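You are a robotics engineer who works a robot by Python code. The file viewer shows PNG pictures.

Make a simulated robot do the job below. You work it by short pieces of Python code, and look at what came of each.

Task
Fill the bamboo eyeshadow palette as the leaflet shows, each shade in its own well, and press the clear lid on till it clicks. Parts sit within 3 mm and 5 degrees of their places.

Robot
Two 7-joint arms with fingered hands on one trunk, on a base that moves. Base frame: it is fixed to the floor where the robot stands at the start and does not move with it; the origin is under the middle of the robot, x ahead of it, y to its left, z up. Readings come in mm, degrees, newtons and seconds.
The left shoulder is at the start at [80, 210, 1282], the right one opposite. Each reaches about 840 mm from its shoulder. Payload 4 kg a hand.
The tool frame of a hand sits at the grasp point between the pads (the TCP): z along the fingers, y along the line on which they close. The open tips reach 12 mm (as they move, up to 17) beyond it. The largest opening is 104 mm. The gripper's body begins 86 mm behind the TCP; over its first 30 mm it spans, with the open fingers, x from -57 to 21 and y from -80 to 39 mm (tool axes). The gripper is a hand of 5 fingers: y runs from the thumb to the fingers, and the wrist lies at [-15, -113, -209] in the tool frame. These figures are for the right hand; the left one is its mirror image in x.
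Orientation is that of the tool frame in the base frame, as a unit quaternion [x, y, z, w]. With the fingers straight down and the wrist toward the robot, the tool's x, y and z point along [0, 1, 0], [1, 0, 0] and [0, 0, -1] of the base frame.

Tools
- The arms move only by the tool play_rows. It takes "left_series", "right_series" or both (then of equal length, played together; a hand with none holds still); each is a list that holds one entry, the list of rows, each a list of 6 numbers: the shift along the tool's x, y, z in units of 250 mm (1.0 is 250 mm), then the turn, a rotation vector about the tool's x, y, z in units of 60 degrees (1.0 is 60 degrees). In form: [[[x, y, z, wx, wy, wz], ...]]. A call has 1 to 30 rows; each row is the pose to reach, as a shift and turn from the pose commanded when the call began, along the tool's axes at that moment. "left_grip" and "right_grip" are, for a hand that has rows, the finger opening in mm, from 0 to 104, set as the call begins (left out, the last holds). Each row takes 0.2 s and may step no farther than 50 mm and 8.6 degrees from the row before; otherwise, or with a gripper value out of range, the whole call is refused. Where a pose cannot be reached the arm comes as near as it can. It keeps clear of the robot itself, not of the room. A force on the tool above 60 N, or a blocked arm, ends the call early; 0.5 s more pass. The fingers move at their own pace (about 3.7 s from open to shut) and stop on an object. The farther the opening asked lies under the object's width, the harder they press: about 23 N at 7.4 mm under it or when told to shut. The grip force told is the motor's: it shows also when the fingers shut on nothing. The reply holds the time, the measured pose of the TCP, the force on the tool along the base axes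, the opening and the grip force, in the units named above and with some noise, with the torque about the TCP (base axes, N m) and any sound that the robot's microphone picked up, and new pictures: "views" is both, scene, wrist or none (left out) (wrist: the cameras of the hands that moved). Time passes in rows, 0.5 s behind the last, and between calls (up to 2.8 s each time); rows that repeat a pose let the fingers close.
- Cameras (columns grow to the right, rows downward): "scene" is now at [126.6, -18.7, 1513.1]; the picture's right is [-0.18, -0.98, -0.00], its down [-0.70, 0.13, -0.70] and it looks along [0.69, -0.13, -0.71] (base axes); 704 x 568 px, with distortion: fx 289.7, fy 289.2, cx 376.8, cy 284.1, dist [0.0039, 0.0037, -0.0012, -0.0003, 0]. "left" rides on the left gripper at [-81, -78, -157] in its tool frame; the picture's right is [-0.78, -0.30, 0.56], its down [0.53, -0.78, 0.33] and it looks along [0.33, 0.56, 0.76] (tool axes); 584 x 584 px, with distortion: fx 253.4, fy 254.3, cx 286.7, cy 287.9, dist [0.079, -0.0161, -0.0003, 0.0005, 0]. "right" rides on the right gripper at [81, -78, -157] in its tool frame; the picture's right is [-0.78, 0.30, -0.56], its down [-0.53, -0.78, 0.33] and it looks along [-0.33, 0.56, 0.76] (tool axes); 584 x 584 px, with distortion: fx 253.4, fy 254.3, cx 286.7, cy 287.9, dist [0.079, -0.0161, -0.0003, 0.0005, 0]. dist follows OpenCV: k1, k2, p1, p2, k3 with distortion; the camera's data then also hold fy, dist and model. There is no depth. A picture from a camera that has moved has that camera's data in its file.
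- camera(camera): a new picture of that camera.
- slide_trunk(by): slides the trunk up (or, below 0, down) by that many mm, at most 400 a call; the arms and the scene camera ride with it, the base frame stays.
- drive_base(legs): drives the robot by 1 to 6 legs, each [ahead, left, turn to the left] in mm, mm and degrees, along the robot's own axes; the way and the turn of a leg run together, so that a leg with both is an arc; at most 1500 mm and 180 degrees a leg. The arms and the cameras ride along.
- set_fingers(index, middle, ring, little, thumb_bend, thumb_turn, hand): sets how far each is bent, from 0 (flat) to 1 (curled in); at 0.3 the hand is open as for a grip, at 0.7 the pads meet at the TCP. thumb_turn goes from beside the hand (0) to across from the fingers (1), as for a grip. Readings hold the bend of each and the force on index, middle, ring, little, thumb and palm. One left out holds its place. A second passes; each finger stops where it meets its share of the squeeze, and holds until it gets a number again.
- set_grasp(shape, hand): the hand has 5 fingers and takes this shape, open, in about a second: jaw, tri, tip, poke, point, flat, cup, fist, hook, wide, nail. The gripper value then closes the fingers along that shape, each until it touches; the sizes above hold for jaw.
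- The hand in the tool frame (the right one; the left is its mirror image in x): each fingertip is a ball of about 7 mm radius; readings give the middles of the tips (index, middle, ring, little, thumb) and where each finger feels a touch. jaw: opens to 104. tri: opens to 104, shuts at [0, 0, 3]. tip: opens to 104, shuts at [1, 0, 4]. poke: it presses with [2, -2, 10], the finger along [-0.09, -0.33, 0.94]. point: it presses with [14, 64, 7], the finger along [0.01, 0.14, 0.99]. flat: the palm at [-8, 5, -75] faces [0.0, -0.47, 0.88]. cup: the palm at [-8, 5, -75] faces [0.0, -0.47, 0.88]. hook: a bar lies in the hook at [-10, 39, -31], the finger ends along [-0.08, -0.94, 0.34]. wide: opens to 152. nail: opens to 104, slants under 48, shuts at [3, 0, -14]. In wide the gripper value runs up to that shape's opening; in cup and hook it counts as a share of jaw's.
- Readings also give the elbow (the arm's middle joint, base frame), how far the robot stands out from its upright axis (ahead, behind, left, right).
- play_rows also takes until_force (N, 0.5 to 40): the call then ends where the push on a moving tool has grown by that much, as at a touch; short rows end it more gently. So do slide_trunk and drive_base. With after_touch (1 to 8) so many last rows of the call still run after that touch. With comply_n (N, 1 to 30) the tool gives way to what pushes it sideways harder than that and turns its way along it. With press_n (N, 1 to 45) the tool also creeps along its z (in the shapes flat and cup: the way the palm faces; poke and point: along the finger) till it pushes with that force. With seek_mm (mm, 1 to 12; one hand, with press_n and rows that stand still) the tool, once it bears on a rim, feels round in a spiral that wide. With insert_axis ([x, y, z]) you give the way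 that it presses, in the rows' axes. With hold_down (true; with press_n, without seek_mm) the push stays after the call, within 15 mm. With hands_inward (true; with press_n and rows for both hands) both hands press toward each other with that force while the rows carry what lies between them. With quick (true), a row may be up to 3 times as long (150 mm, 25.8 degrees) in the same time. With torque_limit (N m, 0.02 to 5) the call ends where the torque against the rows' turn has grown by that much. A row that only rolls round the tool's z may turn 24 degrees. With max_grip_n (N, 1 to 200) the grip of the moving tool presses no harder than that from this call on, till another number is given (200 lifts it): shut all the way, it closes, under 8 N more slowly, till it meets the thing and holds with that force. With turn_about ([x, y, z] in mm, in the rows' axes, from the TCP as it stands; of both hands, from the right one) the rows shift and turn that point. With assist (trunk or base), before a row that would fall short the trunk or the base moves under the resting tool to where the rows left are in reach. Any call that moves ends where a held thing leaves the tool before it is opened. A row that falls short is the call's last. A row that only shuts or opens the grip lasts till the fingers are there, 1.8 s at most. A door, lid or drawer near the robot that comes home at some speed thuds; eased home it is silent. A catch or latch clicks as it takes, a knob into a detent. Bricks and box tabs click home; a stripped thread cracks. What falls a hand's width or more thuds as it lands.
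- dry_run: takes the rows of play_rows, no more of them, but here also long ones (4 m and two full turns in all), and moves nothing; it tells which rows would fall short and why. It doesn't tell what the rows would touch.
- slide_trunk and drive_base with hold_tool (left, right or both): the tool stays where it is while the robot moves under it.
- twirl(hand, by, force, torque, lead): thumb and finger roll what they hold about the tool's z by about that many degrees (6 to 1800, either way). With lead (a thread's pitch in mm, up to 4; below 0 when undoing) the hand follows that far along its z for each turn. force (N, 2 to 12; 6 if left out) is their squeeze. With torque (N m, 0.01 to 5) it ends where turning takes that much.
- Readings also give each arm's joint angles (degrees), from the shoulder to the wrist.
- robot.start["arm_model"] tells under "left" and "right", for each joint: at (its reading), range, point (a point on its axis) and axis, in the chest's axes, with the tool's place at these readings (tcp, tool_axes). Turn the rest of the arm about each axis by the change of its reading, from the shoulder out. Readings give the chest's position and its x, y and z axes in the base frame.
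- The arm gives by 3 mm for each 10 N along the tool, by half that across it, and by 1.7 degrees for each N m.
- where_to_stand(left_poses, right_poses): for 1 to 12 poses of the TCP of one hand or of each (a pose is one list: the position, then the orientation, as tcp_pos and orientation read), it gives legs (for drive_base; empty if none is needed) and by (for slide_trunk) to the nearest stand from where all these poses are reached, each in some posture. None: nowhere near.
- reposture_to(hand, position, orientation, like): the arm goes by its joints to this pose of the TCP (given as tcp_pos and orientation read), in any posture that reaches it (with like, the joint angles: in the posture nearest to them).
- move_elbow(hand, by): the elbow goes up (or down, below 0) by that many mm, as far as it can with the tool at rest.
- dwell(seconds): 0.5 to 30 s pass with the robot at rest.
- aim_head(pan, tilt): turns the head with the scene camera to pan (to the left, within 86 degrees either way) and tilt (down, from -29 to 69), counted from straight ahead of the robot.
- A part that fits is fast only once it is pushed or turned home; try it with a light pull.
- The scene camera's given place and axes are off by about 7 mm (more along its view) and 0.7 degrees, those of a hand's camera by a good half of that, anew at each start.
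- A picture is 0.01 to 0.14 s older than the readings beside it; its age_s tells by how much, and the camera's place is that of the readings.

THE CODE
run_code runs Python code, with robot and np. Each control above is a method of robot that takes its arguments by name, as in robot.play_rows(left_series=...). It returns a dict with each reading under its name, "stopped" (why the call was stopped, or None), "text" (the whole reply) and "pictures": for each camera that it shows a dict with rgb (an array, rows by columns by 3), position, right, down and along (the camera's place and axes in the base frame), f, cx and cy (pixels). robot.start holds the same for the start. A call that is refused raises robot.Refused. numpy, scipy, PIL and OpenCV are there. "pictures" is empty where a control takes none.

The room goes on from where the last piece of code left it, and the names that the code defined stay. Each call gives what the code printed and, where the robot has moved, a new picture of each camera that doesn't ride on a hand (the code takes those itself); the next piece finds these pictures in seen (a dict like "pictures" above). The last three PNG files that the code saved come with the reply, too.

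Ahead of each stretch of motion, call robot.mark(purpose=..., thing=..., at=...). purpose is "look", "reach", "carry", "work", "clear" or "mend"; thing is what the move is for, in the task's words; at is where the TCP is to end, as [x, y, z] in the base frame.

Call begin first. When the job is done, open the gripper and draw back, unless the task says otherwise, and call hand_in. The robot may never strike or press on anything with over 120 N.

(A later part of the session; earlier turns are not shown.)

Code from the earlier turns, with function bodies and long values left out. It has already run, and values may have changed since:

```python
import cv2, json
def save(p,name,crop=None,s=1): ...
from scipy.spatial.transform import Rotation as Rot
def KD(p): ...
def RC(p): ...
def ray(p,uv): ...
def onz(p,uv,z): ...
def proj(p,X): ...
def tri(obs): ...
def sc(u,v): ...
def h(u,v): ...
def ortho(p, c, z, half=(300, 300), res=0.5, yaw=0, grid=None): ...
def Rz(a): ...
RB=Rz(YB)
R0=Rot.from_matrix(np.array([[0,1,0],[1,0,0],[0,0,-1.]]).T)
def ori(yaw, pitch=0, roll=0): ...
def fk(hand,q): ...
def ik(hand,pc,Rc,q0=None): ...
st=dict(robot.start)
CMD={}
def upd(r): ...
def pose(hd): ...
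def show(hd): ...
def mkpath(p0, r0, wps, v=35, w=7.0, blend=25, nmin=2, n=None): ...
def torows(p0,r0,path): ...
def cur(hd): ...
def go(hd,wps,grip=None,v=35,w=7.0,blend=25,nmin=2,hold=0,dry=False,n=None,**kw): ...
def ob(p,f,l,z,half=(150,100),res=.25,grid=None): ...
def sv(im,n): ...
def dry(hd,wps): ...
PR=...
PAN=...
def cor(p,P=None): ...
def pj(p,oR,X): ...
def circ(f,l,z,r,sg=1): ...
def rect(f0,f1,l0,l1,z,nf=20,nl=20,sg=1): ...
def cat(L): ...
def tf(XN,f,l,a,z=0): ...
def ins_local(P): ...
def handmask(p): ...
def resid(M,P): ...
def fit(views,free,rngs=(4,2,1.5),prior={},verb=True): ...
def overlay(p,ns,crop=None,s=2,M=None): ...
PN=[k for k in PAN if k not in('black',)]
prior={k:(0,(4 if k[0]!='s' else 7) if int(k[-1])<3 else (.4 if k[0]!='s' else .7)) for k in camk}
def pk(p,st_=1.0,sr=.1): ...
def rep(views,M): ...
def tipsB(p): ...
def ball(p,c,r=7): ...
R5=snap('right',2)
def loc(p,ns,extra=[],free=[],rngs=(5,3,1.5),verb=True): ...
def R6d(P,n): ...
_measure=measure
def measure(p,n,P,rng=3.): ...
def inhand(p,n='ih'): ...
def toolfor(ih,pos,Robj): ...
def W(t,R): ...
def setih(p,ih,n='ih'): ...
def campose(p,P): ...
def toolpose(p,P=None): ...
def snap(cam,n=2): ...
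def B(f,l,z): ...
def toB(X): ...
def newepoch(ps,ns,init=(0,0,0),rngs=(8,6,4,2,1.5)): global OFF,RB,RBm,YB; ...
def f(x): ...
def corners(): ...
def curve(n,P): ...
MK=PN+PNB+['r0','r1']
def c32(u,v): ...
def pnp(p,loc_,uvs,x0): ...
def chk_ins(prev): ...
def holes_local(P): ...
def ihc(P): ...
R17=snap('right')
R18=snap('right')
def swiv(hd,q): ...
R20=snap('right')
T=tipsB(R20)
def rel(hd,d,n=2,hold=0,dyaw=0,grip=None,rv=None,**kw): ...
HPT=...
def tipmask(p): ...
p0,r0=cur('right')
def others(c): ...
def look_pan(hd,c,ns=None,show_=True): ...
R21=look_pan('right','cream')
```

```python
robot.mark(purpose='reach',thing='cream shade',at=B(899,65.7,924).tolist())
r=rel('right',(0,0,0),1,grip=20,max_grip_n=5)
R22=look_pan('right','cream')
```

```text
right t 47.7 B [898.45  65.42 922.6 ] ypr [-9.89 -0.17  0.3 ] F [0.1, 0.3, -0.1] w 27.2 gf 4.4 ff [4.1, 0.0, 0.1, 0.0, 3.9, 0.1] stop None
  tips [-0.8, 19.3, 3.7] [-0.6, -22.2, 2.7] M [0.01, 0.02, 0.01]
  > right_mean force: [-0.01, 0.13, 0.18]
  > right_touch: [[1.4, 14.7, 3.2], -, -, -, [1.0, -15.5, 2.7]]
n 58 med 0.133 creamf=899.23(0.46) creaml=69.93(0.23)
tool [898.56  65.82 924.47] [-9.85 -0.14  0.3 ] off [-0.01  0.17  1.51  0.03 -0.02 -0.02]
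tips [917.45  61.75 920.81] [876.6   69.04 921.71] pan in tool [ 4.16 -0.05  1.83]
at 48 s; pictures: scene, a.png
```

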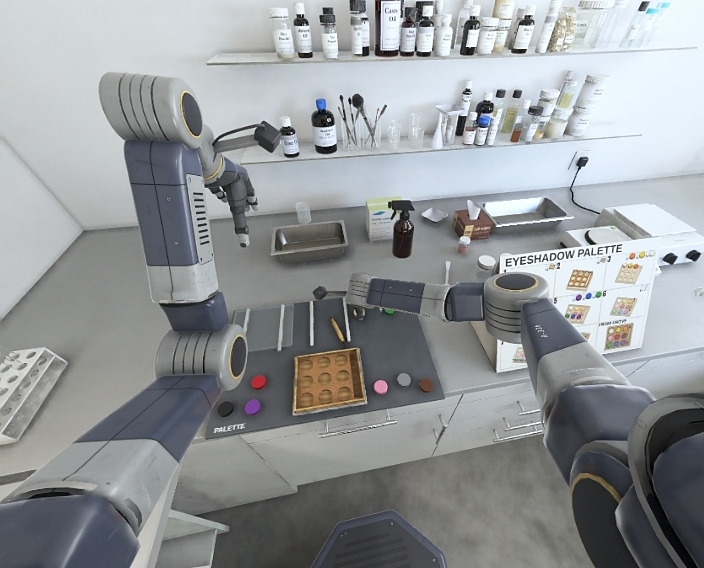

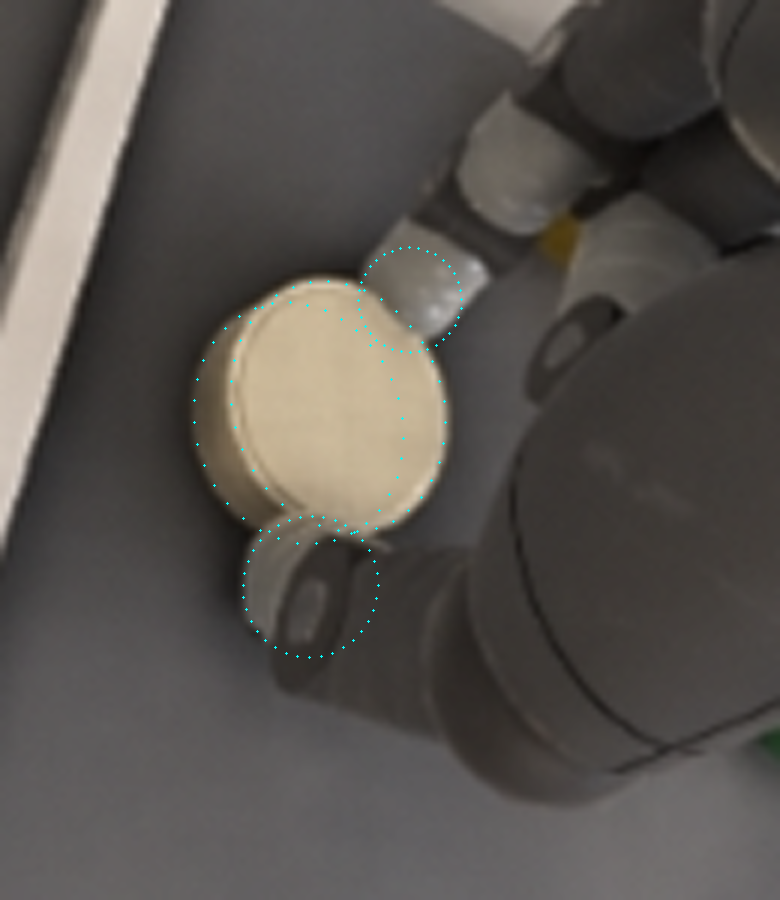

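```python
robot.mark(purpose='carry',thing='cream shade',at=B(745.7,222,929).tolist())
p0,r0=cur('right')
r=go('right',[(p0+RB.apply([0,0,22]),r0)],v=12)
print(st['right_fingertips'][0],st['right_fingertips'][4])
def hpc(P,z): 
    X,N=circ(0,0,z,P['rpt'] if z==0 else P['rpb']);R=R6d(P,'h');return X@R.T+[P['hf'],P['hl'],P['hz']],N@R.T
PAN['held']=None
_curve2=curve
def curve(n,P):
    if n=='held': return hpc(P,0)
    if n=='held_b': return hpc(P,-P['hp_'])
    return _curve2(n,P)
PR.update(rpt=16.,rpb=15.6,hp_=10.,hf=PR['creamf'],hl=PR['creaml'],hz=PR['zp'],ha=0.,hp=0.,hr=0.)
HK=['hf','hl','hz','hp','hr']
# pan shape from the close pictures
M=fit([(R21,['held','held_b']),(R22,['held','held_b'])],['hf','hl','rpt','rpb','hp_'],(2,1.5),prior)
ih=inhand(R22,'h');print(ih[0])
R23=snap('right');pk(R23);tipmask(R23);loc(R23,others('cream')+['tray'])
setih(R23,ih,'h')
sv(np.hstack([overlay(R23,['held','held_b'],(220,260,350,410),6),overlay(R5,[],(40,150,170,300),6)]),'a.png')
M=fit([(R23,['held','held_b'])],HK,(3,2,1.5),prior);print(inhand(R23,'h')[0])
```

```text
right t 49.0 B [897.5   64.29 943.3 ] ypr [-9.89 -0.17  0.3 ] F [-0.8, 0.3, 0.0] w 27.2 gf 5.1 ff [4.8, 0.1, 0.0, 0.0, 4.7, 0.1] stop None
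  > right joints allow a turn about the tool's z of: [60.0, -40.0]
[-0.8, 19.3, 3.7] [-0.6, -22.2, 2.7]
n 58 med 0.057 hf=899.11(0.20) hl=69.98(0.22) rpt=16.01(0.17) rpb=16.07(0.59) hp_=9.66(1.45)
[ 4.18 -0.18  1.83]
n 48 med 0.114 
tool [898.    65.1  946.57] [-9.78 -0.17  0.27] off [ 0.58 -0.11  0.92  0.02 -0.   -0.01]
n 26 med 0.027 hf=898.66(0.66) hl=69.22(0.74) hz=944.16(1.45) hp=-1.42(3.88) hr=-1.09(3.11)
[ 4.16 -0.06  2.42]
at 49 s; pictures: scene, a.png
```

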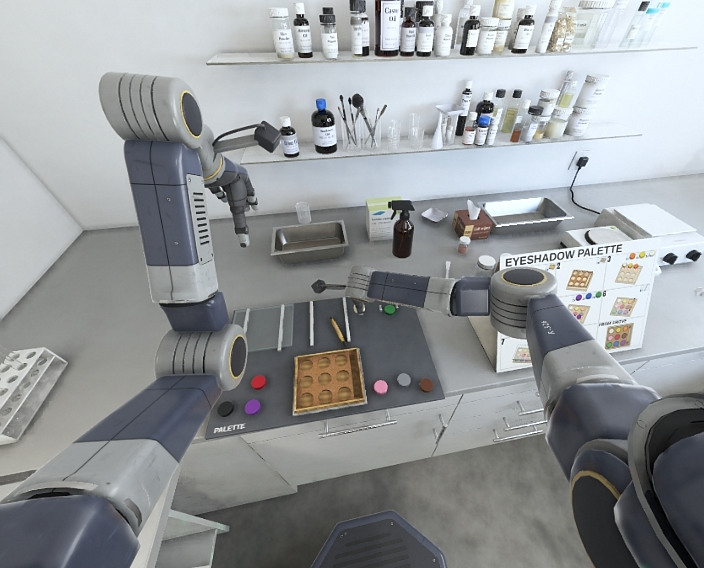

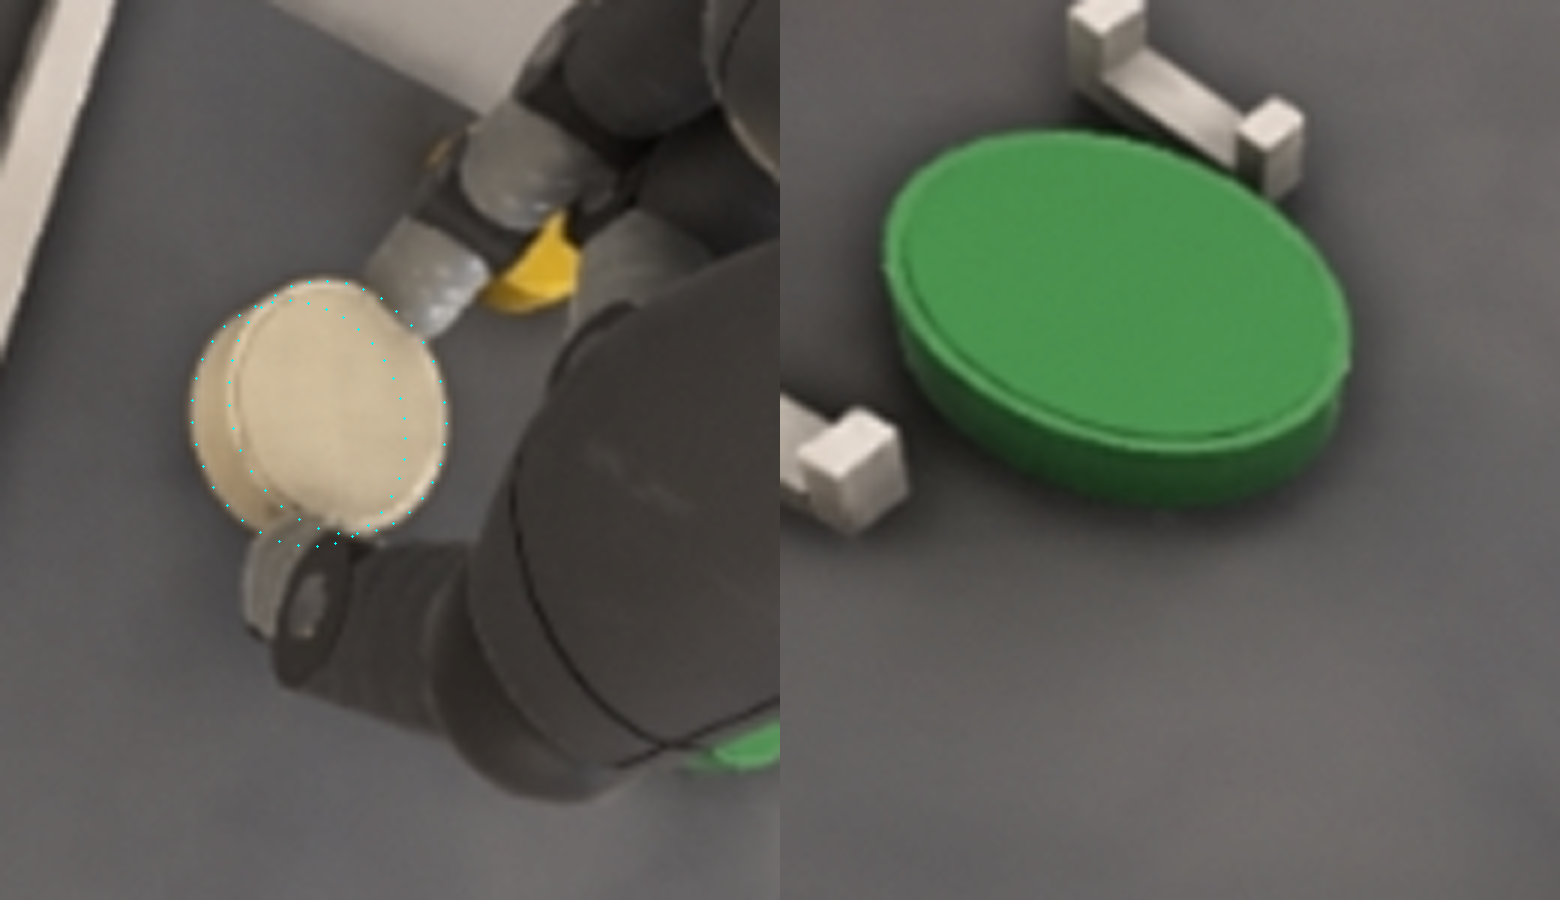

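```python
def go2(plan,dry=False,**kw):
    # plan: hand -> dict(wps, grip, v, w, blend, delay)
    paths={};a={}
    for hd,d in plan.items():
        p0,r0=cur(hd);paths[hd]=[(p0,r0)]*d.get('delay',0)+mkpath(p0,r0,d['wps'],d.get('v',35),d.get('w',7),d.get('blend',20),n=d.get('n'))
    N=max(map(len,paths.values()))+kw.pop('hold',0)
    for hd,d in plan.items():
        paths[hd]+=[paths[hd][-1]]*(N-len(paths[hd]));a[hd+'_series']=[torows(*cur(hd),paths[hd])]
    if dry: print(N,robot.dry_run(**a)['text']);return
    for hd,d in plan.items():
        if 'grip' in d:a[hd+'_grip']=d['grip']
    r=upd(robot.play_rows(**a,**kw))
    for hd in plan:
        if r['stopped'] or 'press_n' in kw or 'comply_n' in kw: CMD.pop(hd,None)
        else: CMD[hd]=paths[hd][-1]
        show(hd)
    for ln in r['text'].split('\n'):
        if not ln.startswith(('left_','right_','time','trunk travel','robot x','stands out','chest','head pan')) and 'joints allow' not in ln or 'mean' in ln or 'touch' in ln: print('  >',ln)
    return r
PR.update(ihp=0.,ihr=0.,ihz=920.6)
def well(i,j): # i: +1 far, j: +1 left
    return np.array([PR['ihf'],PR['ihl'],PR['ihz']])+Rz(PR['iha']-180).apply([i*PR['pit'],j*PR['pit'],0])
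def bias(p):
    hd=p['cam'];return toB(cur(hd)[0])-toolpose(p)[0]
def RT(y): return (Rz(y)*R0).as_matrix()
t=well(1,1)+[0,0,16]-RT(-45)@ih[0]+bias(R23);print(t,bias(R23))
plan={'left':dict(wps=[(B(790,450,1110),ori(-30))],v=40),'right':dict(wps=[(B(860,105,962),ori(-18)),(B(t[0],t[1],962),ori(-45)),(B(*t),ori(-45))],v=24,blend=14,delay=1)}
go2(plan,dry=True)
```

```text
[746.11 221.23 935.86] [ 0.15 -0.54 -2.57]
13 every row is in reach
left fingertips at the last pose, as now bent (base frame): [[925.0, 101.0, 1108.0], [939.0, 111.0, 1107.0], [953.0, 120.0, 1111.0], [963.0, 132.0, 1130.0], [858.0, 197.0, 1109.0]]
right fingertips at the last pose, as now bent (base frame): [[779.0, -64.0, 933.0], [762.0, -46.0, 994.0], [745.0, -51.0, 1000.0], [734.0, -55.0, 1005.0], [762.0, -26.0, 934.0]]
at 49 s; pictures: scene
```

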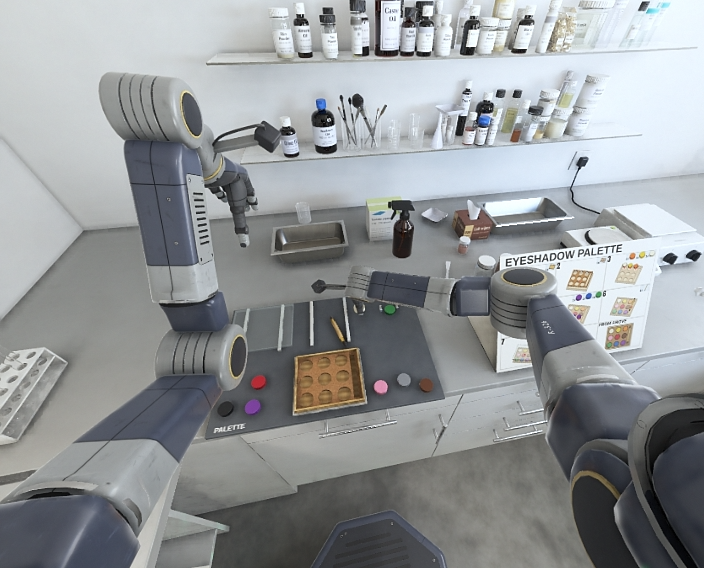

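```python
r=go2(plan)
for hd in('left','right'):print(st[hd+'_joint angles'],toB(st[hd+'_elbow']))
def look_well(hd,ij,ih,ns=['tray','ih'],fitheld=True):
    p=snap(hd);pk(p);tipmask(p);setih(p,ih,'h')
    base=p['mask'].copy()
    def cover():
        oR=campose(p,PR);m=base.copy();pts=[np.vstack([curve('held',PR)[0],curve('held_b',PR)[0]])]+[np.vstack([circ(*well(*w)[:2],926.7,16.3)[0],circ(*well(*w),16.5)[0]]) for w in FILLED]
        for X in pts:
            hull=cv2.convexHull(pj(p,oR,X).round().astype(np.int32));cv2.fillPoly(m,[hull],1);cv2.polylines(m,[hull],True,1,5)
        p['mask']=m
    cover();fit([(p,ns)],pk(p,.9,.06),(5,3),prior,False);setih(p,ih,'h');cover()
    M=fit([(p,ns)],pk(p,.9,.06),(2,1.5),prior,False);setih(p,ih,'h');p['mask']=base
    t,R=toolpose(p);print('n',sum(len(m['i']) for m in M),'med',np.median(abs(np.concatenate(resid(M,PR)))).round(2),'tool',t,(Rot.from_matrix(R)*R0.inv()).as_euler('ZYX',degrees=True),'off',np.array([PR['p%d_%d'%(p['id'],i)] for i in range(6)]))
    bot=lambda:np.array([PR['hf'],PR['hl'],PR['hz']])+R6d(PR,'h')@[0,0,-10]
    b0=bot()
    if fitheld:
        pr=dict(prior);pr.update(hz=(PR['hz'],.15),hp=(PR['hp'],.5),hr=(PR['hr'],.5))
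        M=fit([(p,['held'])],HK,(3,1.5),pr,False);print(' held n',len(M[0]['i']),'med',np.median(abs(np.concatenate(resid(M,PR)))).round(2),'slip',bot()-b0)
    p['err']=well(*ij)-bot();p['err0']=well(*ij)-b0;T=tipsB(p)
    print(' well - pan bottom',p['err'],'(rigid',p['err0'],') tips',T[0],T[4])
    crop=(170,220,400,450) if hd=='right' else (175,225,405,455)
    sv(overlay(p,ns+['held','held_b'],crop,4),'a.png');return p
FILLED=[];PR.update(rpt=16.,rpb=15.9,hp_=10.)
R24=look_well('right',(1,1),ih)
sv(overlay(R24,['tray','ih']+PN+['r0','r1']),'b.png')
L24=snap('left');save(L24,'c.png',s=2)
```

```text
left t 52.8 B [ 787.36  449.24 1111.6 ] ypr [-30.02   0.     0.  ] F [0.5, 0.0, 0.2] w 103.5 gf 0.1 ff [0.0, 0.0, 0.1, 0.0, 0.0, 0.0] stop None
right t 52.8 B [745.3  221.99 936.  ] ypr [-44.98  -0.11  -0.02] F [0.9, -0.7, 0.4] w 27.2 gf 4.8 ff [4.8, 0.0, 0.0, 0.1, 4.8, 0.0] stop None
  > right_touch: [[1.2, 14.4, 5.0], -, -, -, [0.5, -16.4, 2.8]]
[20.6, 44.2, 7.5, 86.6, 26.8, -107.2, -44.6] [ 511.39  404.11 1111.6 ]
[-22.4, 66.8, -91.3, 49.0, 41.1, -94.1, 123.6] [ 594.88    6.07 1224.9 ]
n 95 med 0.2 tool [746.62 221.97 937.89] [-44.92  -0.1   -0.04] off [-0.51 -0.45  0.2   0.   -0.01 -0.04]
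 held n 14 med 0.04 slip [ 0.08  0.11 -0.  ]
 well - pan bottom [-0.68 -0.28 -5.46] (rigid [-0.61 -0.17 -5.46] ) tips [759.72 207.77 934.23] [730.47 237.22 935.15]
at 53 s; pictures: scene, a.png, b.png, c.png
```

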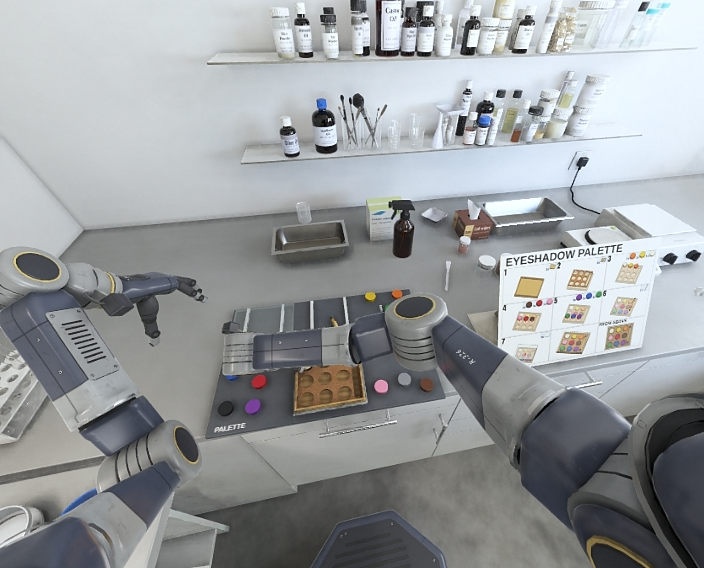

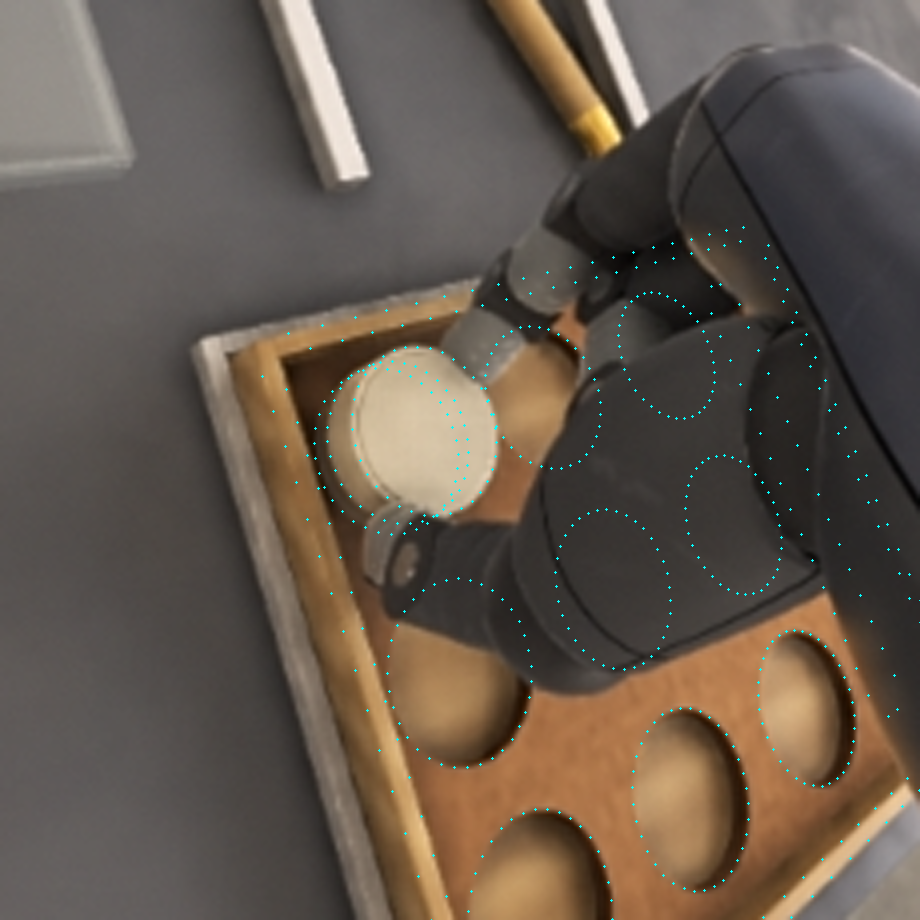

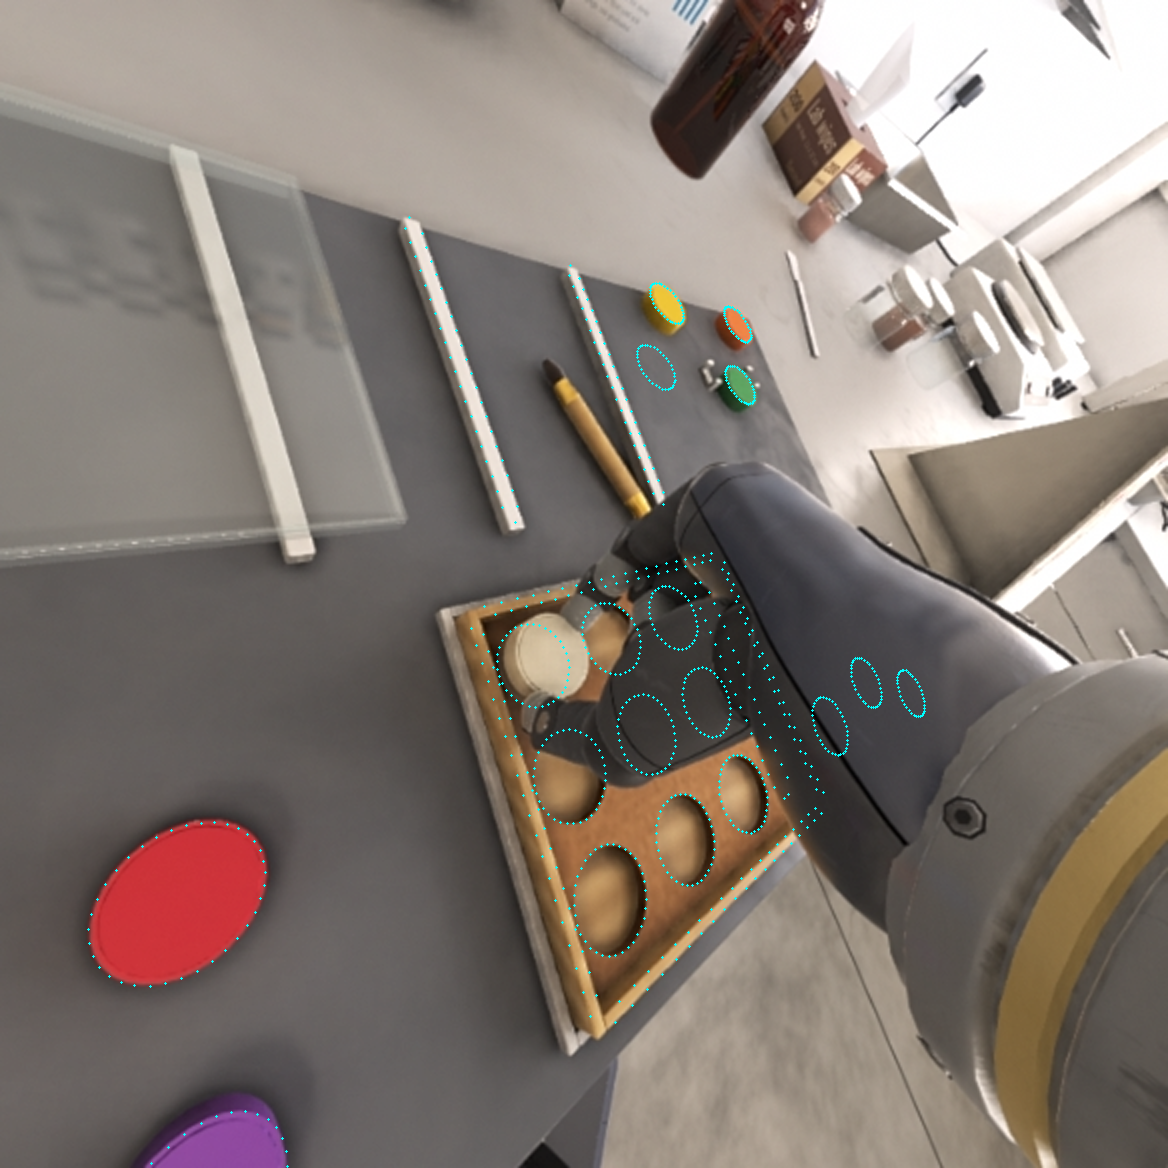

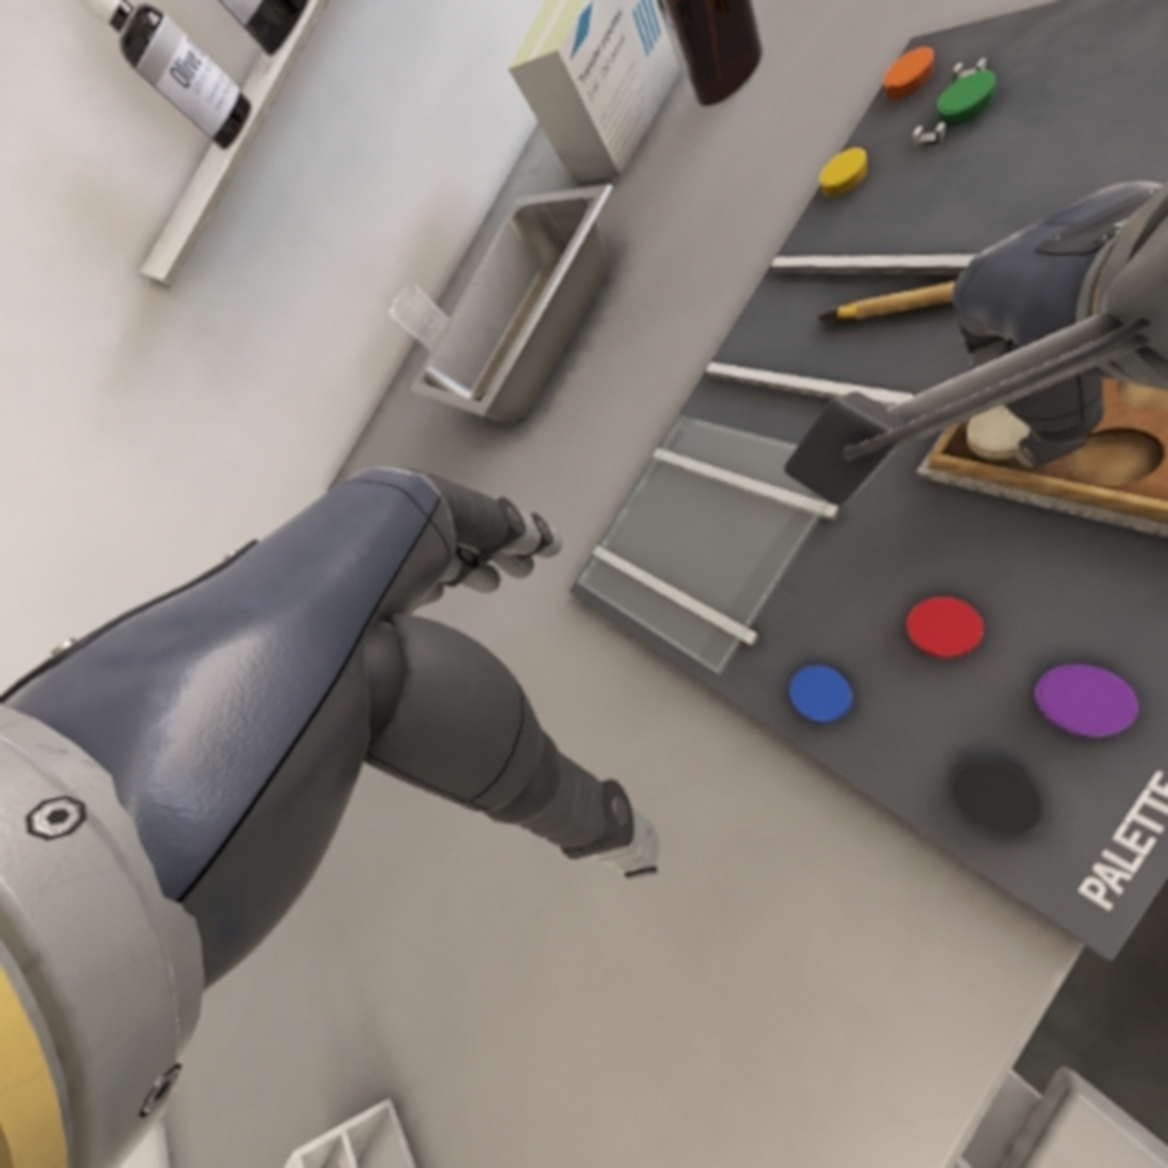

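```python
def measure(p,n,P,rng=3.):
    m=_measure(p,n,P,rng)
    if m and n in('ih','tray'):
        X,N=curve(n,P);k=((np.sum((campose(p,P)[0]-X)*N,1)<0)|(N[:,1]>.2))[m['i']]
        for a in('i','uv','nn'):m[a]=m[a][k]
        if k.sum()<3:return None
    return m
MK=others('cream')
pr=dict(prior);pr.update(ihz=(920.6,1))
vs=[(R18,MK+['tray','ih']),(R24,MK+['tray','ih']),(R17,MK+['tray'])][:2]
M=fit(vs,pk(R18,.9,.06)+pk(R24,.9,.06)+['tf','tl','ta','ihf','ihl','iha','ihz','redf','redl','purplef','purplel'],(2,1.5),pr);rep(vs,M)
for m,r_ in zip(M,resid(M,PR)):print(m['p']['id'],m['n'],len(r_),np.median(abs(r_)).round(2),np.median(r_).round(2),end=' | ')
R24=look_well('right',(1,1),ih,MK+['tray','ih'])
R24=look_well('right',(1,1),ih,['ih'])
```

```text
n 714 med 0.122 tf=704.98(0.13) tl=170.92(0.12) ta=-0.19(0.08) ihf=704.70(0.12) ihl=180.95(0.13) iha=179.87(0.08) ihz=920.78(0.15) redf=724.44(0.19) redl=338.10(0.18) purplef=664.92(0.24) purplel=344.79(0.25)
35 right 0.11 [1.16 0.05 0.91 0.   0.01 0.  ]
44 right 0.15 [-0.58 -0.4   0.65  0.03 -0.08 -0.08]
35 yellow 8 0.2 0.11 | 35 orange 14 0.08 0.04 | 35 green 16 0.21 0.12 | 35 pink 21 0.07 -0.06 | 35 blue 13 0.13 -0.13 | 35 red 18 0.15 -0.01 | 35 purple 19 0.08 -0.02 | 35 yellow_b 16 0.13 0.13 | 35 orange_b 17 0.18 0.18 | 35 green_b 15 0.09 0.04 | 35 pink_b 14 0.11 -0.07 | 35 blue_b 17 0.16 0.16 | 35 red_b 16 0.07 0.07 | 35 purple_b 17 0.06 0.06 | 35 tray 60 0.14 0.07 | 35 ih 150 0.1 0.05 | 44 yellow 18 0.27 0.07 | 44 orange 16 0.4 -0.08 | 44 green 17 0.24 -0.02 | 44 red 29 0.13 -0.13 | 44 yellow_b 18 0.22 0.22 | 44 orange_b 17 0.18 0.18 | 44 green_b 13 0.1 0.06 | 44 purple_b 6 0.09 -0.09 | 44 r0 20 0.08 0.05 | 44 r1 21 0.18 0.17 | 44 tray 53 0.15 0.09 | 44 ih 55 0.11 0.07 | n 276 med 0.15 tool [746.69 222.16 938.25] [-44.85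  -0.07  -0.01] off [-0.57 -0.39  0.64  0.03 -0.08 -0.08]
 held n 14 med 0.04 slip [ 0.07  0.13 -0.  ]
 well - pan bottom [-0.89 -0.64 -5.64] (rigid [-0.81 -0.51 -5.64] ) tips [759.81 207.97 934.57] [730.53 237.39 935.52]
n 53 med 0.15 tool [746.55 221.77 937.85] [-44.94  -0.11  -0.03] off [-0.56 -0.65  0.16  0.   -0.01 -0.01]
 held n 14 med 0.04 slip [ 0.08  0.11 -0.  ]
 well - pan bottom [-0.76 -0.22 -5.24] (rigid [-0.68 -0.11 -5.24] ) tips [759.65 207.57 934.19] [730.42 237.02 935.11]
at 53 s; pictures: a.png
```

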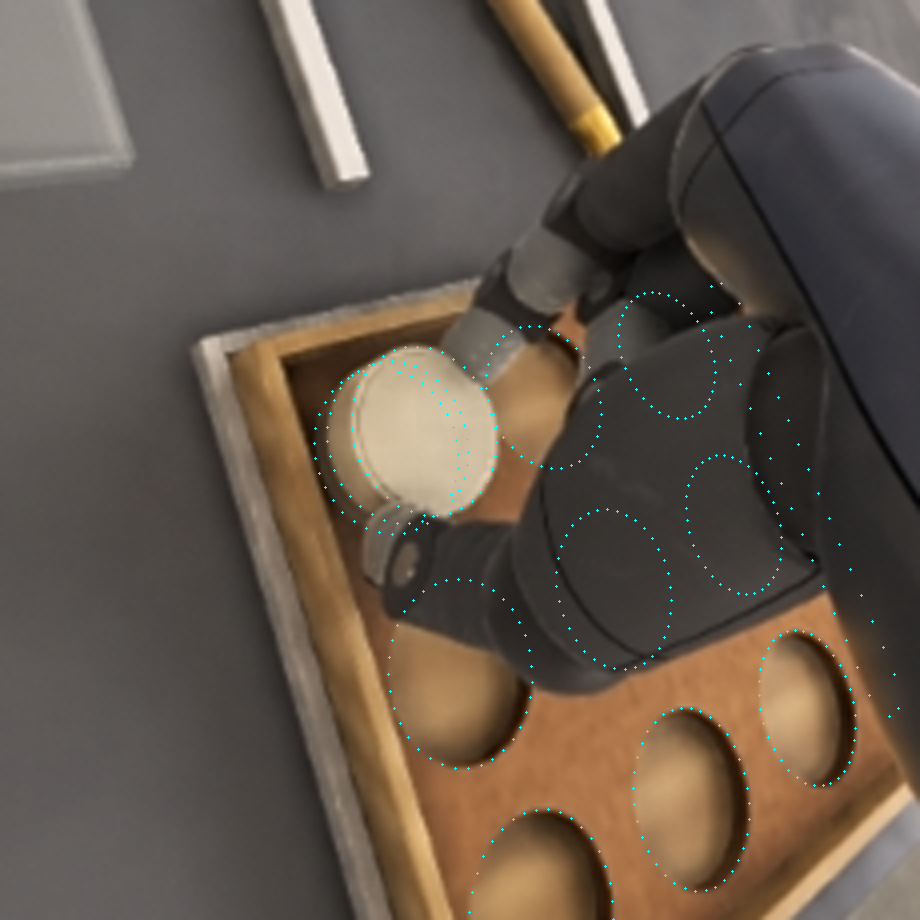

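```python
def down(hd,e,depth=3.2,uf=2.5):
    p0,r0=cur(hd);dz=e[2]-depth
    return go(hd,[(p0+RB.apply([e[0],e[1],min(0,e[2]+2.5)]),r0),(p0+RB.apply([e[0],e[1],dz]),r0)],v=3,blend=.1,until_force=uf)
r=down('right',(-.8,-.4,-5.4))
R25=look_well('right',(1,1),ih,MK+['tray','ih'])
```

```text
right t 54.4 B [746.29 221.95 930.3 ] ypr [-45.12   0.     0.  ] F [0.3, 0.8, -0.1] w 27.2 gf 4.8 ff [4.9, 0.0, 0.0, 0.0, 4.7, 0.1] stop stopped in row 5 (right hand): the force on the tool changed by as much as was asked; the commanded pose now lies on the row's line, as far along as the tool got
  > right joints allow a turn about the tool's z of: [30.0, -100.0]
  > stopped in row 5 (right hand): the force on the tool changed by as much as was asked; the commanded pose now lies on the row's line, as far along as the tool got
n 271 med 0.19 tool [746.1  221.71 932.48] [-45.14   0.03  -0.04] off [ 0.59  0.25  0.25 -0.05 -0.    0.05]
 held n 14 med 0.06 slip [ 0.07 -0.08 -0.  ]
 well - pan bottom [-0.29  0.03  0.14] (rigid [-0.22 -0.06  0.13] ) tips [759.14 207.46 928.77] [730.02 237.02 929.79]
at 54 s; pictures: scene, a.png
```

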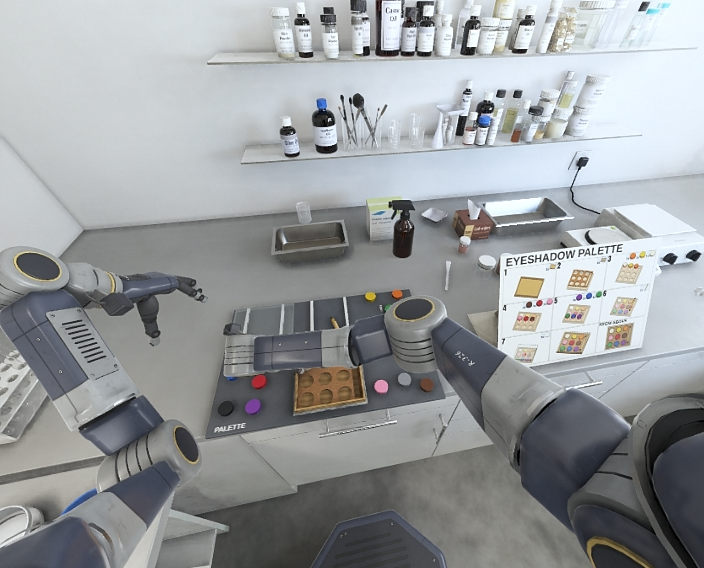

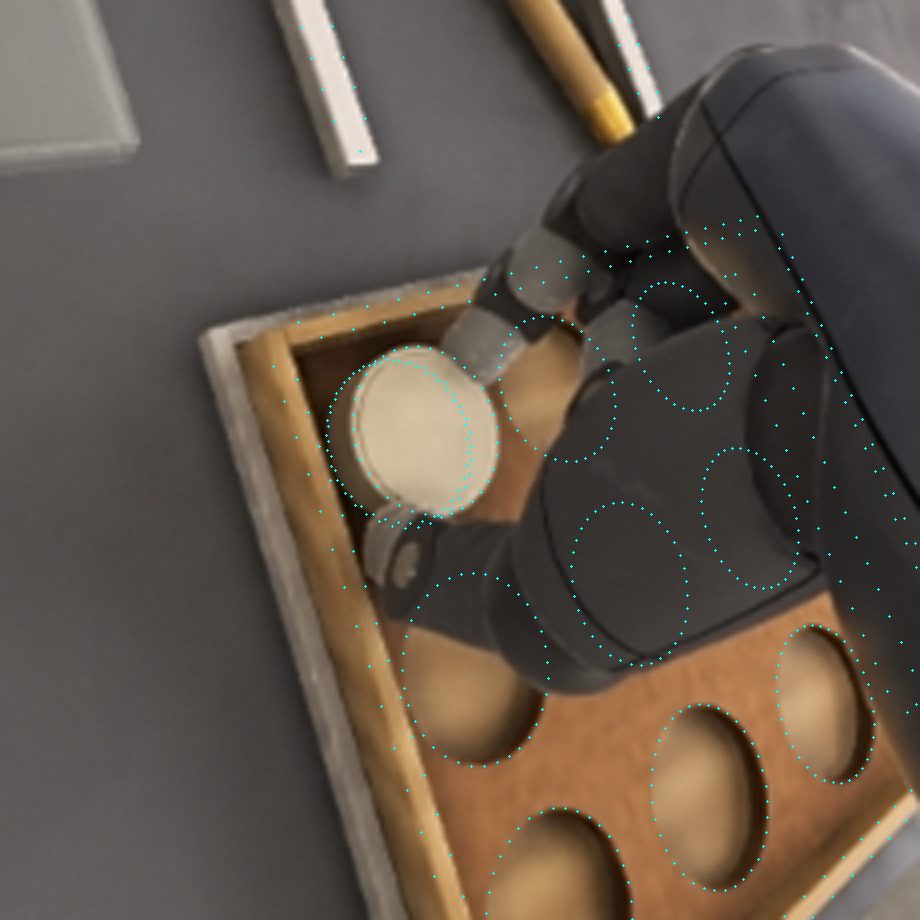

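```python
def retray(p,ns):
    pr=dict(prior);pr.update({k:(PR[k],s) for k,s in(('tf',1),('tl',1),('ta',.4),('ihf',1),('ihl',1),('iha',.4))})
    return fit([(p,ns+['tray','ih'])],pk(p,.9,.06)+['tf','tl','ta','ihf','ihl','iha'],(3,2,1.5),pr)
M=retray(R25,MK);print(toolpose(R25)[0]);setih(R25,ih,'h');print(well(1,1)-[PR['hf'],PR['hl'],PR['hz']-10])
print(st['right_touch'])
g=lambda im:(255*(im/255.)**.6).astype(np.uint8)
sv(np.hstack([g(overlay(p,[],(215,290,325,400),7)) for p in(R24,R25)]),'a.png')
L25=snap('left');sv(np.hstack([g(overlay(p,[],(455,160,565,270),7)) for p in(L24,L25)]),'b.png')
```

```text
n 276 med 0.152 tf=705.22(0.17) tl=170.82(0.16) ta=-0.22(0.11) ihf=704.73(0.18) ihl=180.74(0.25) iha=179.86(0.18)
[746.21 221.67 932.55]
[-0.36 -0.26  0.06]
[[0.1, 15.0, 4.0], None, None, None, [0.9, -15.8, 2.9]]
at 54 s; pictures: a.png, b.png
```

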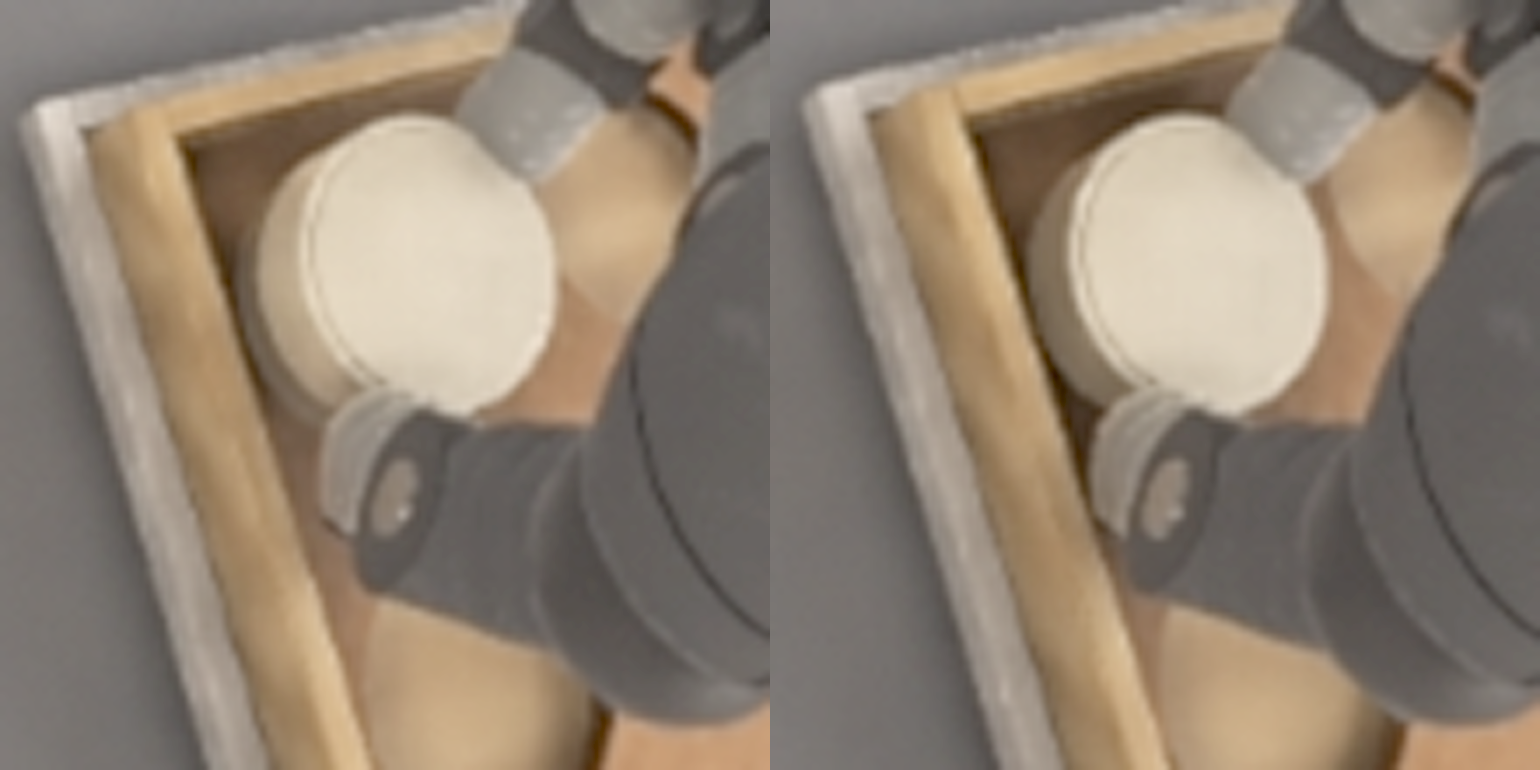

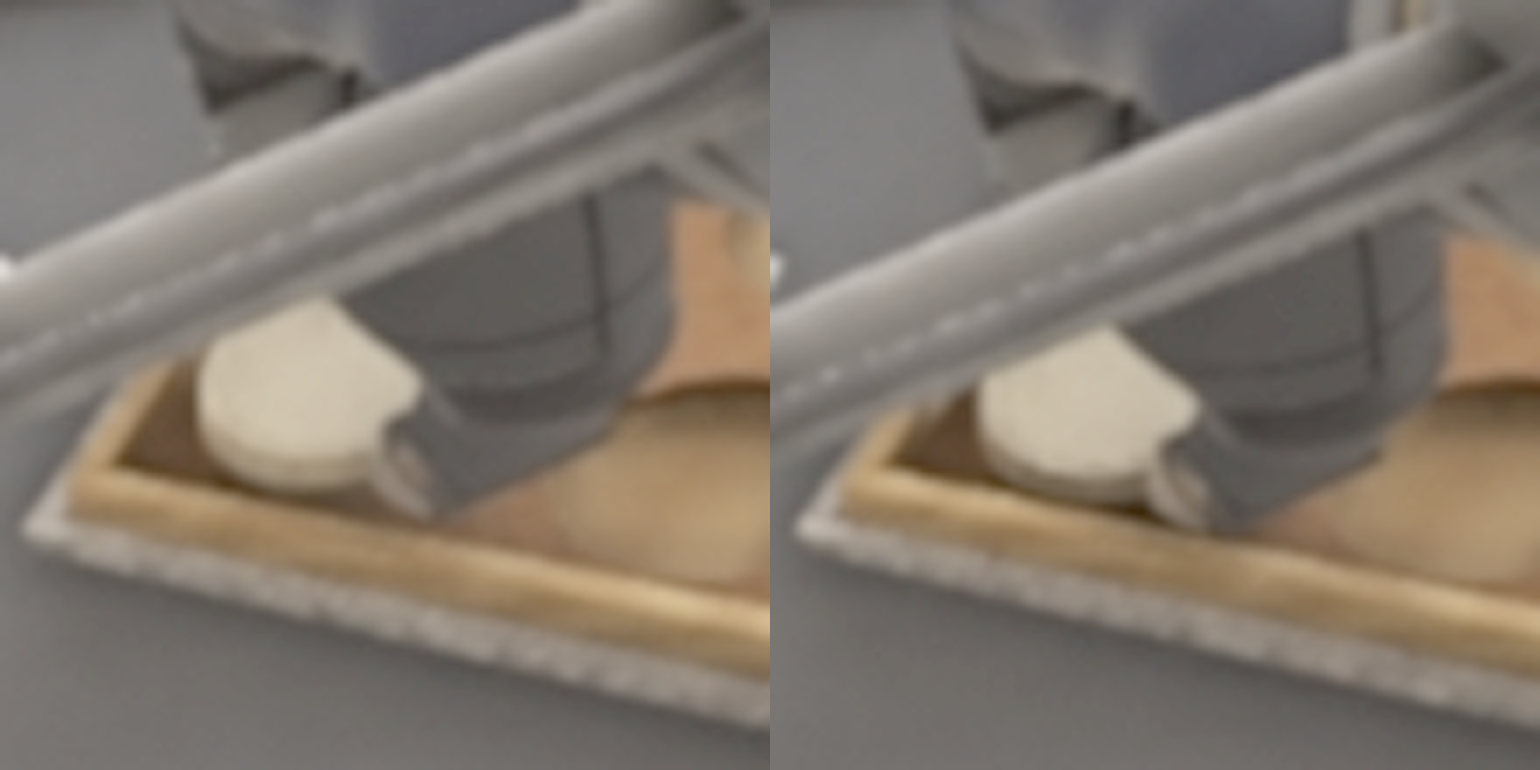

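```python
def gam(p,ga=.6): q=dict(p);q['rgb']=(255*(p['rgb']/255.)**ga).astype(np.uint8);return q
M=retray(R24,MK);setih(R24,ih,'h');print(well(1,1)-[PR['hf'],PR['hl'],PR['hz']-10])
a=overlay(gam(R24),['ih','held','held_b','tray'],(225,285,335,425),7)
M=retray(R25,MK);setih(R25,ih,'h')
b=overlay(gam(R25),['ih','held','held_b','tray'],(225,285,335,425),7)
sv(np.hstack([a,b]),'a.png')
sv(overlay(gam(R25),['ih','tray'],(260,350,410,530),7),'b.png')
sv(overlay(gam(R18,.8),['ih','tray'],(110,205,310,440),6),'c.png')
```

```text
n 280 med 0.145 tf=704.96(0.16) tl=171.00(0.15) ta=-0.24(0.11) ihf=704.56(0.18) ihl=180.88(0.21) iha=179.71(0.16)
[-0.86 -0.75 -5.61]
n 276 med 0.147 tf=705.22(0.17) tl=170.82(0.16) ta=-0.22(0.11) ihf=704.70(0.18) ihl=180.69(0.25) iha=179.80(0.18)
at 54 s; pictures: a.png, b.png, c.png
```

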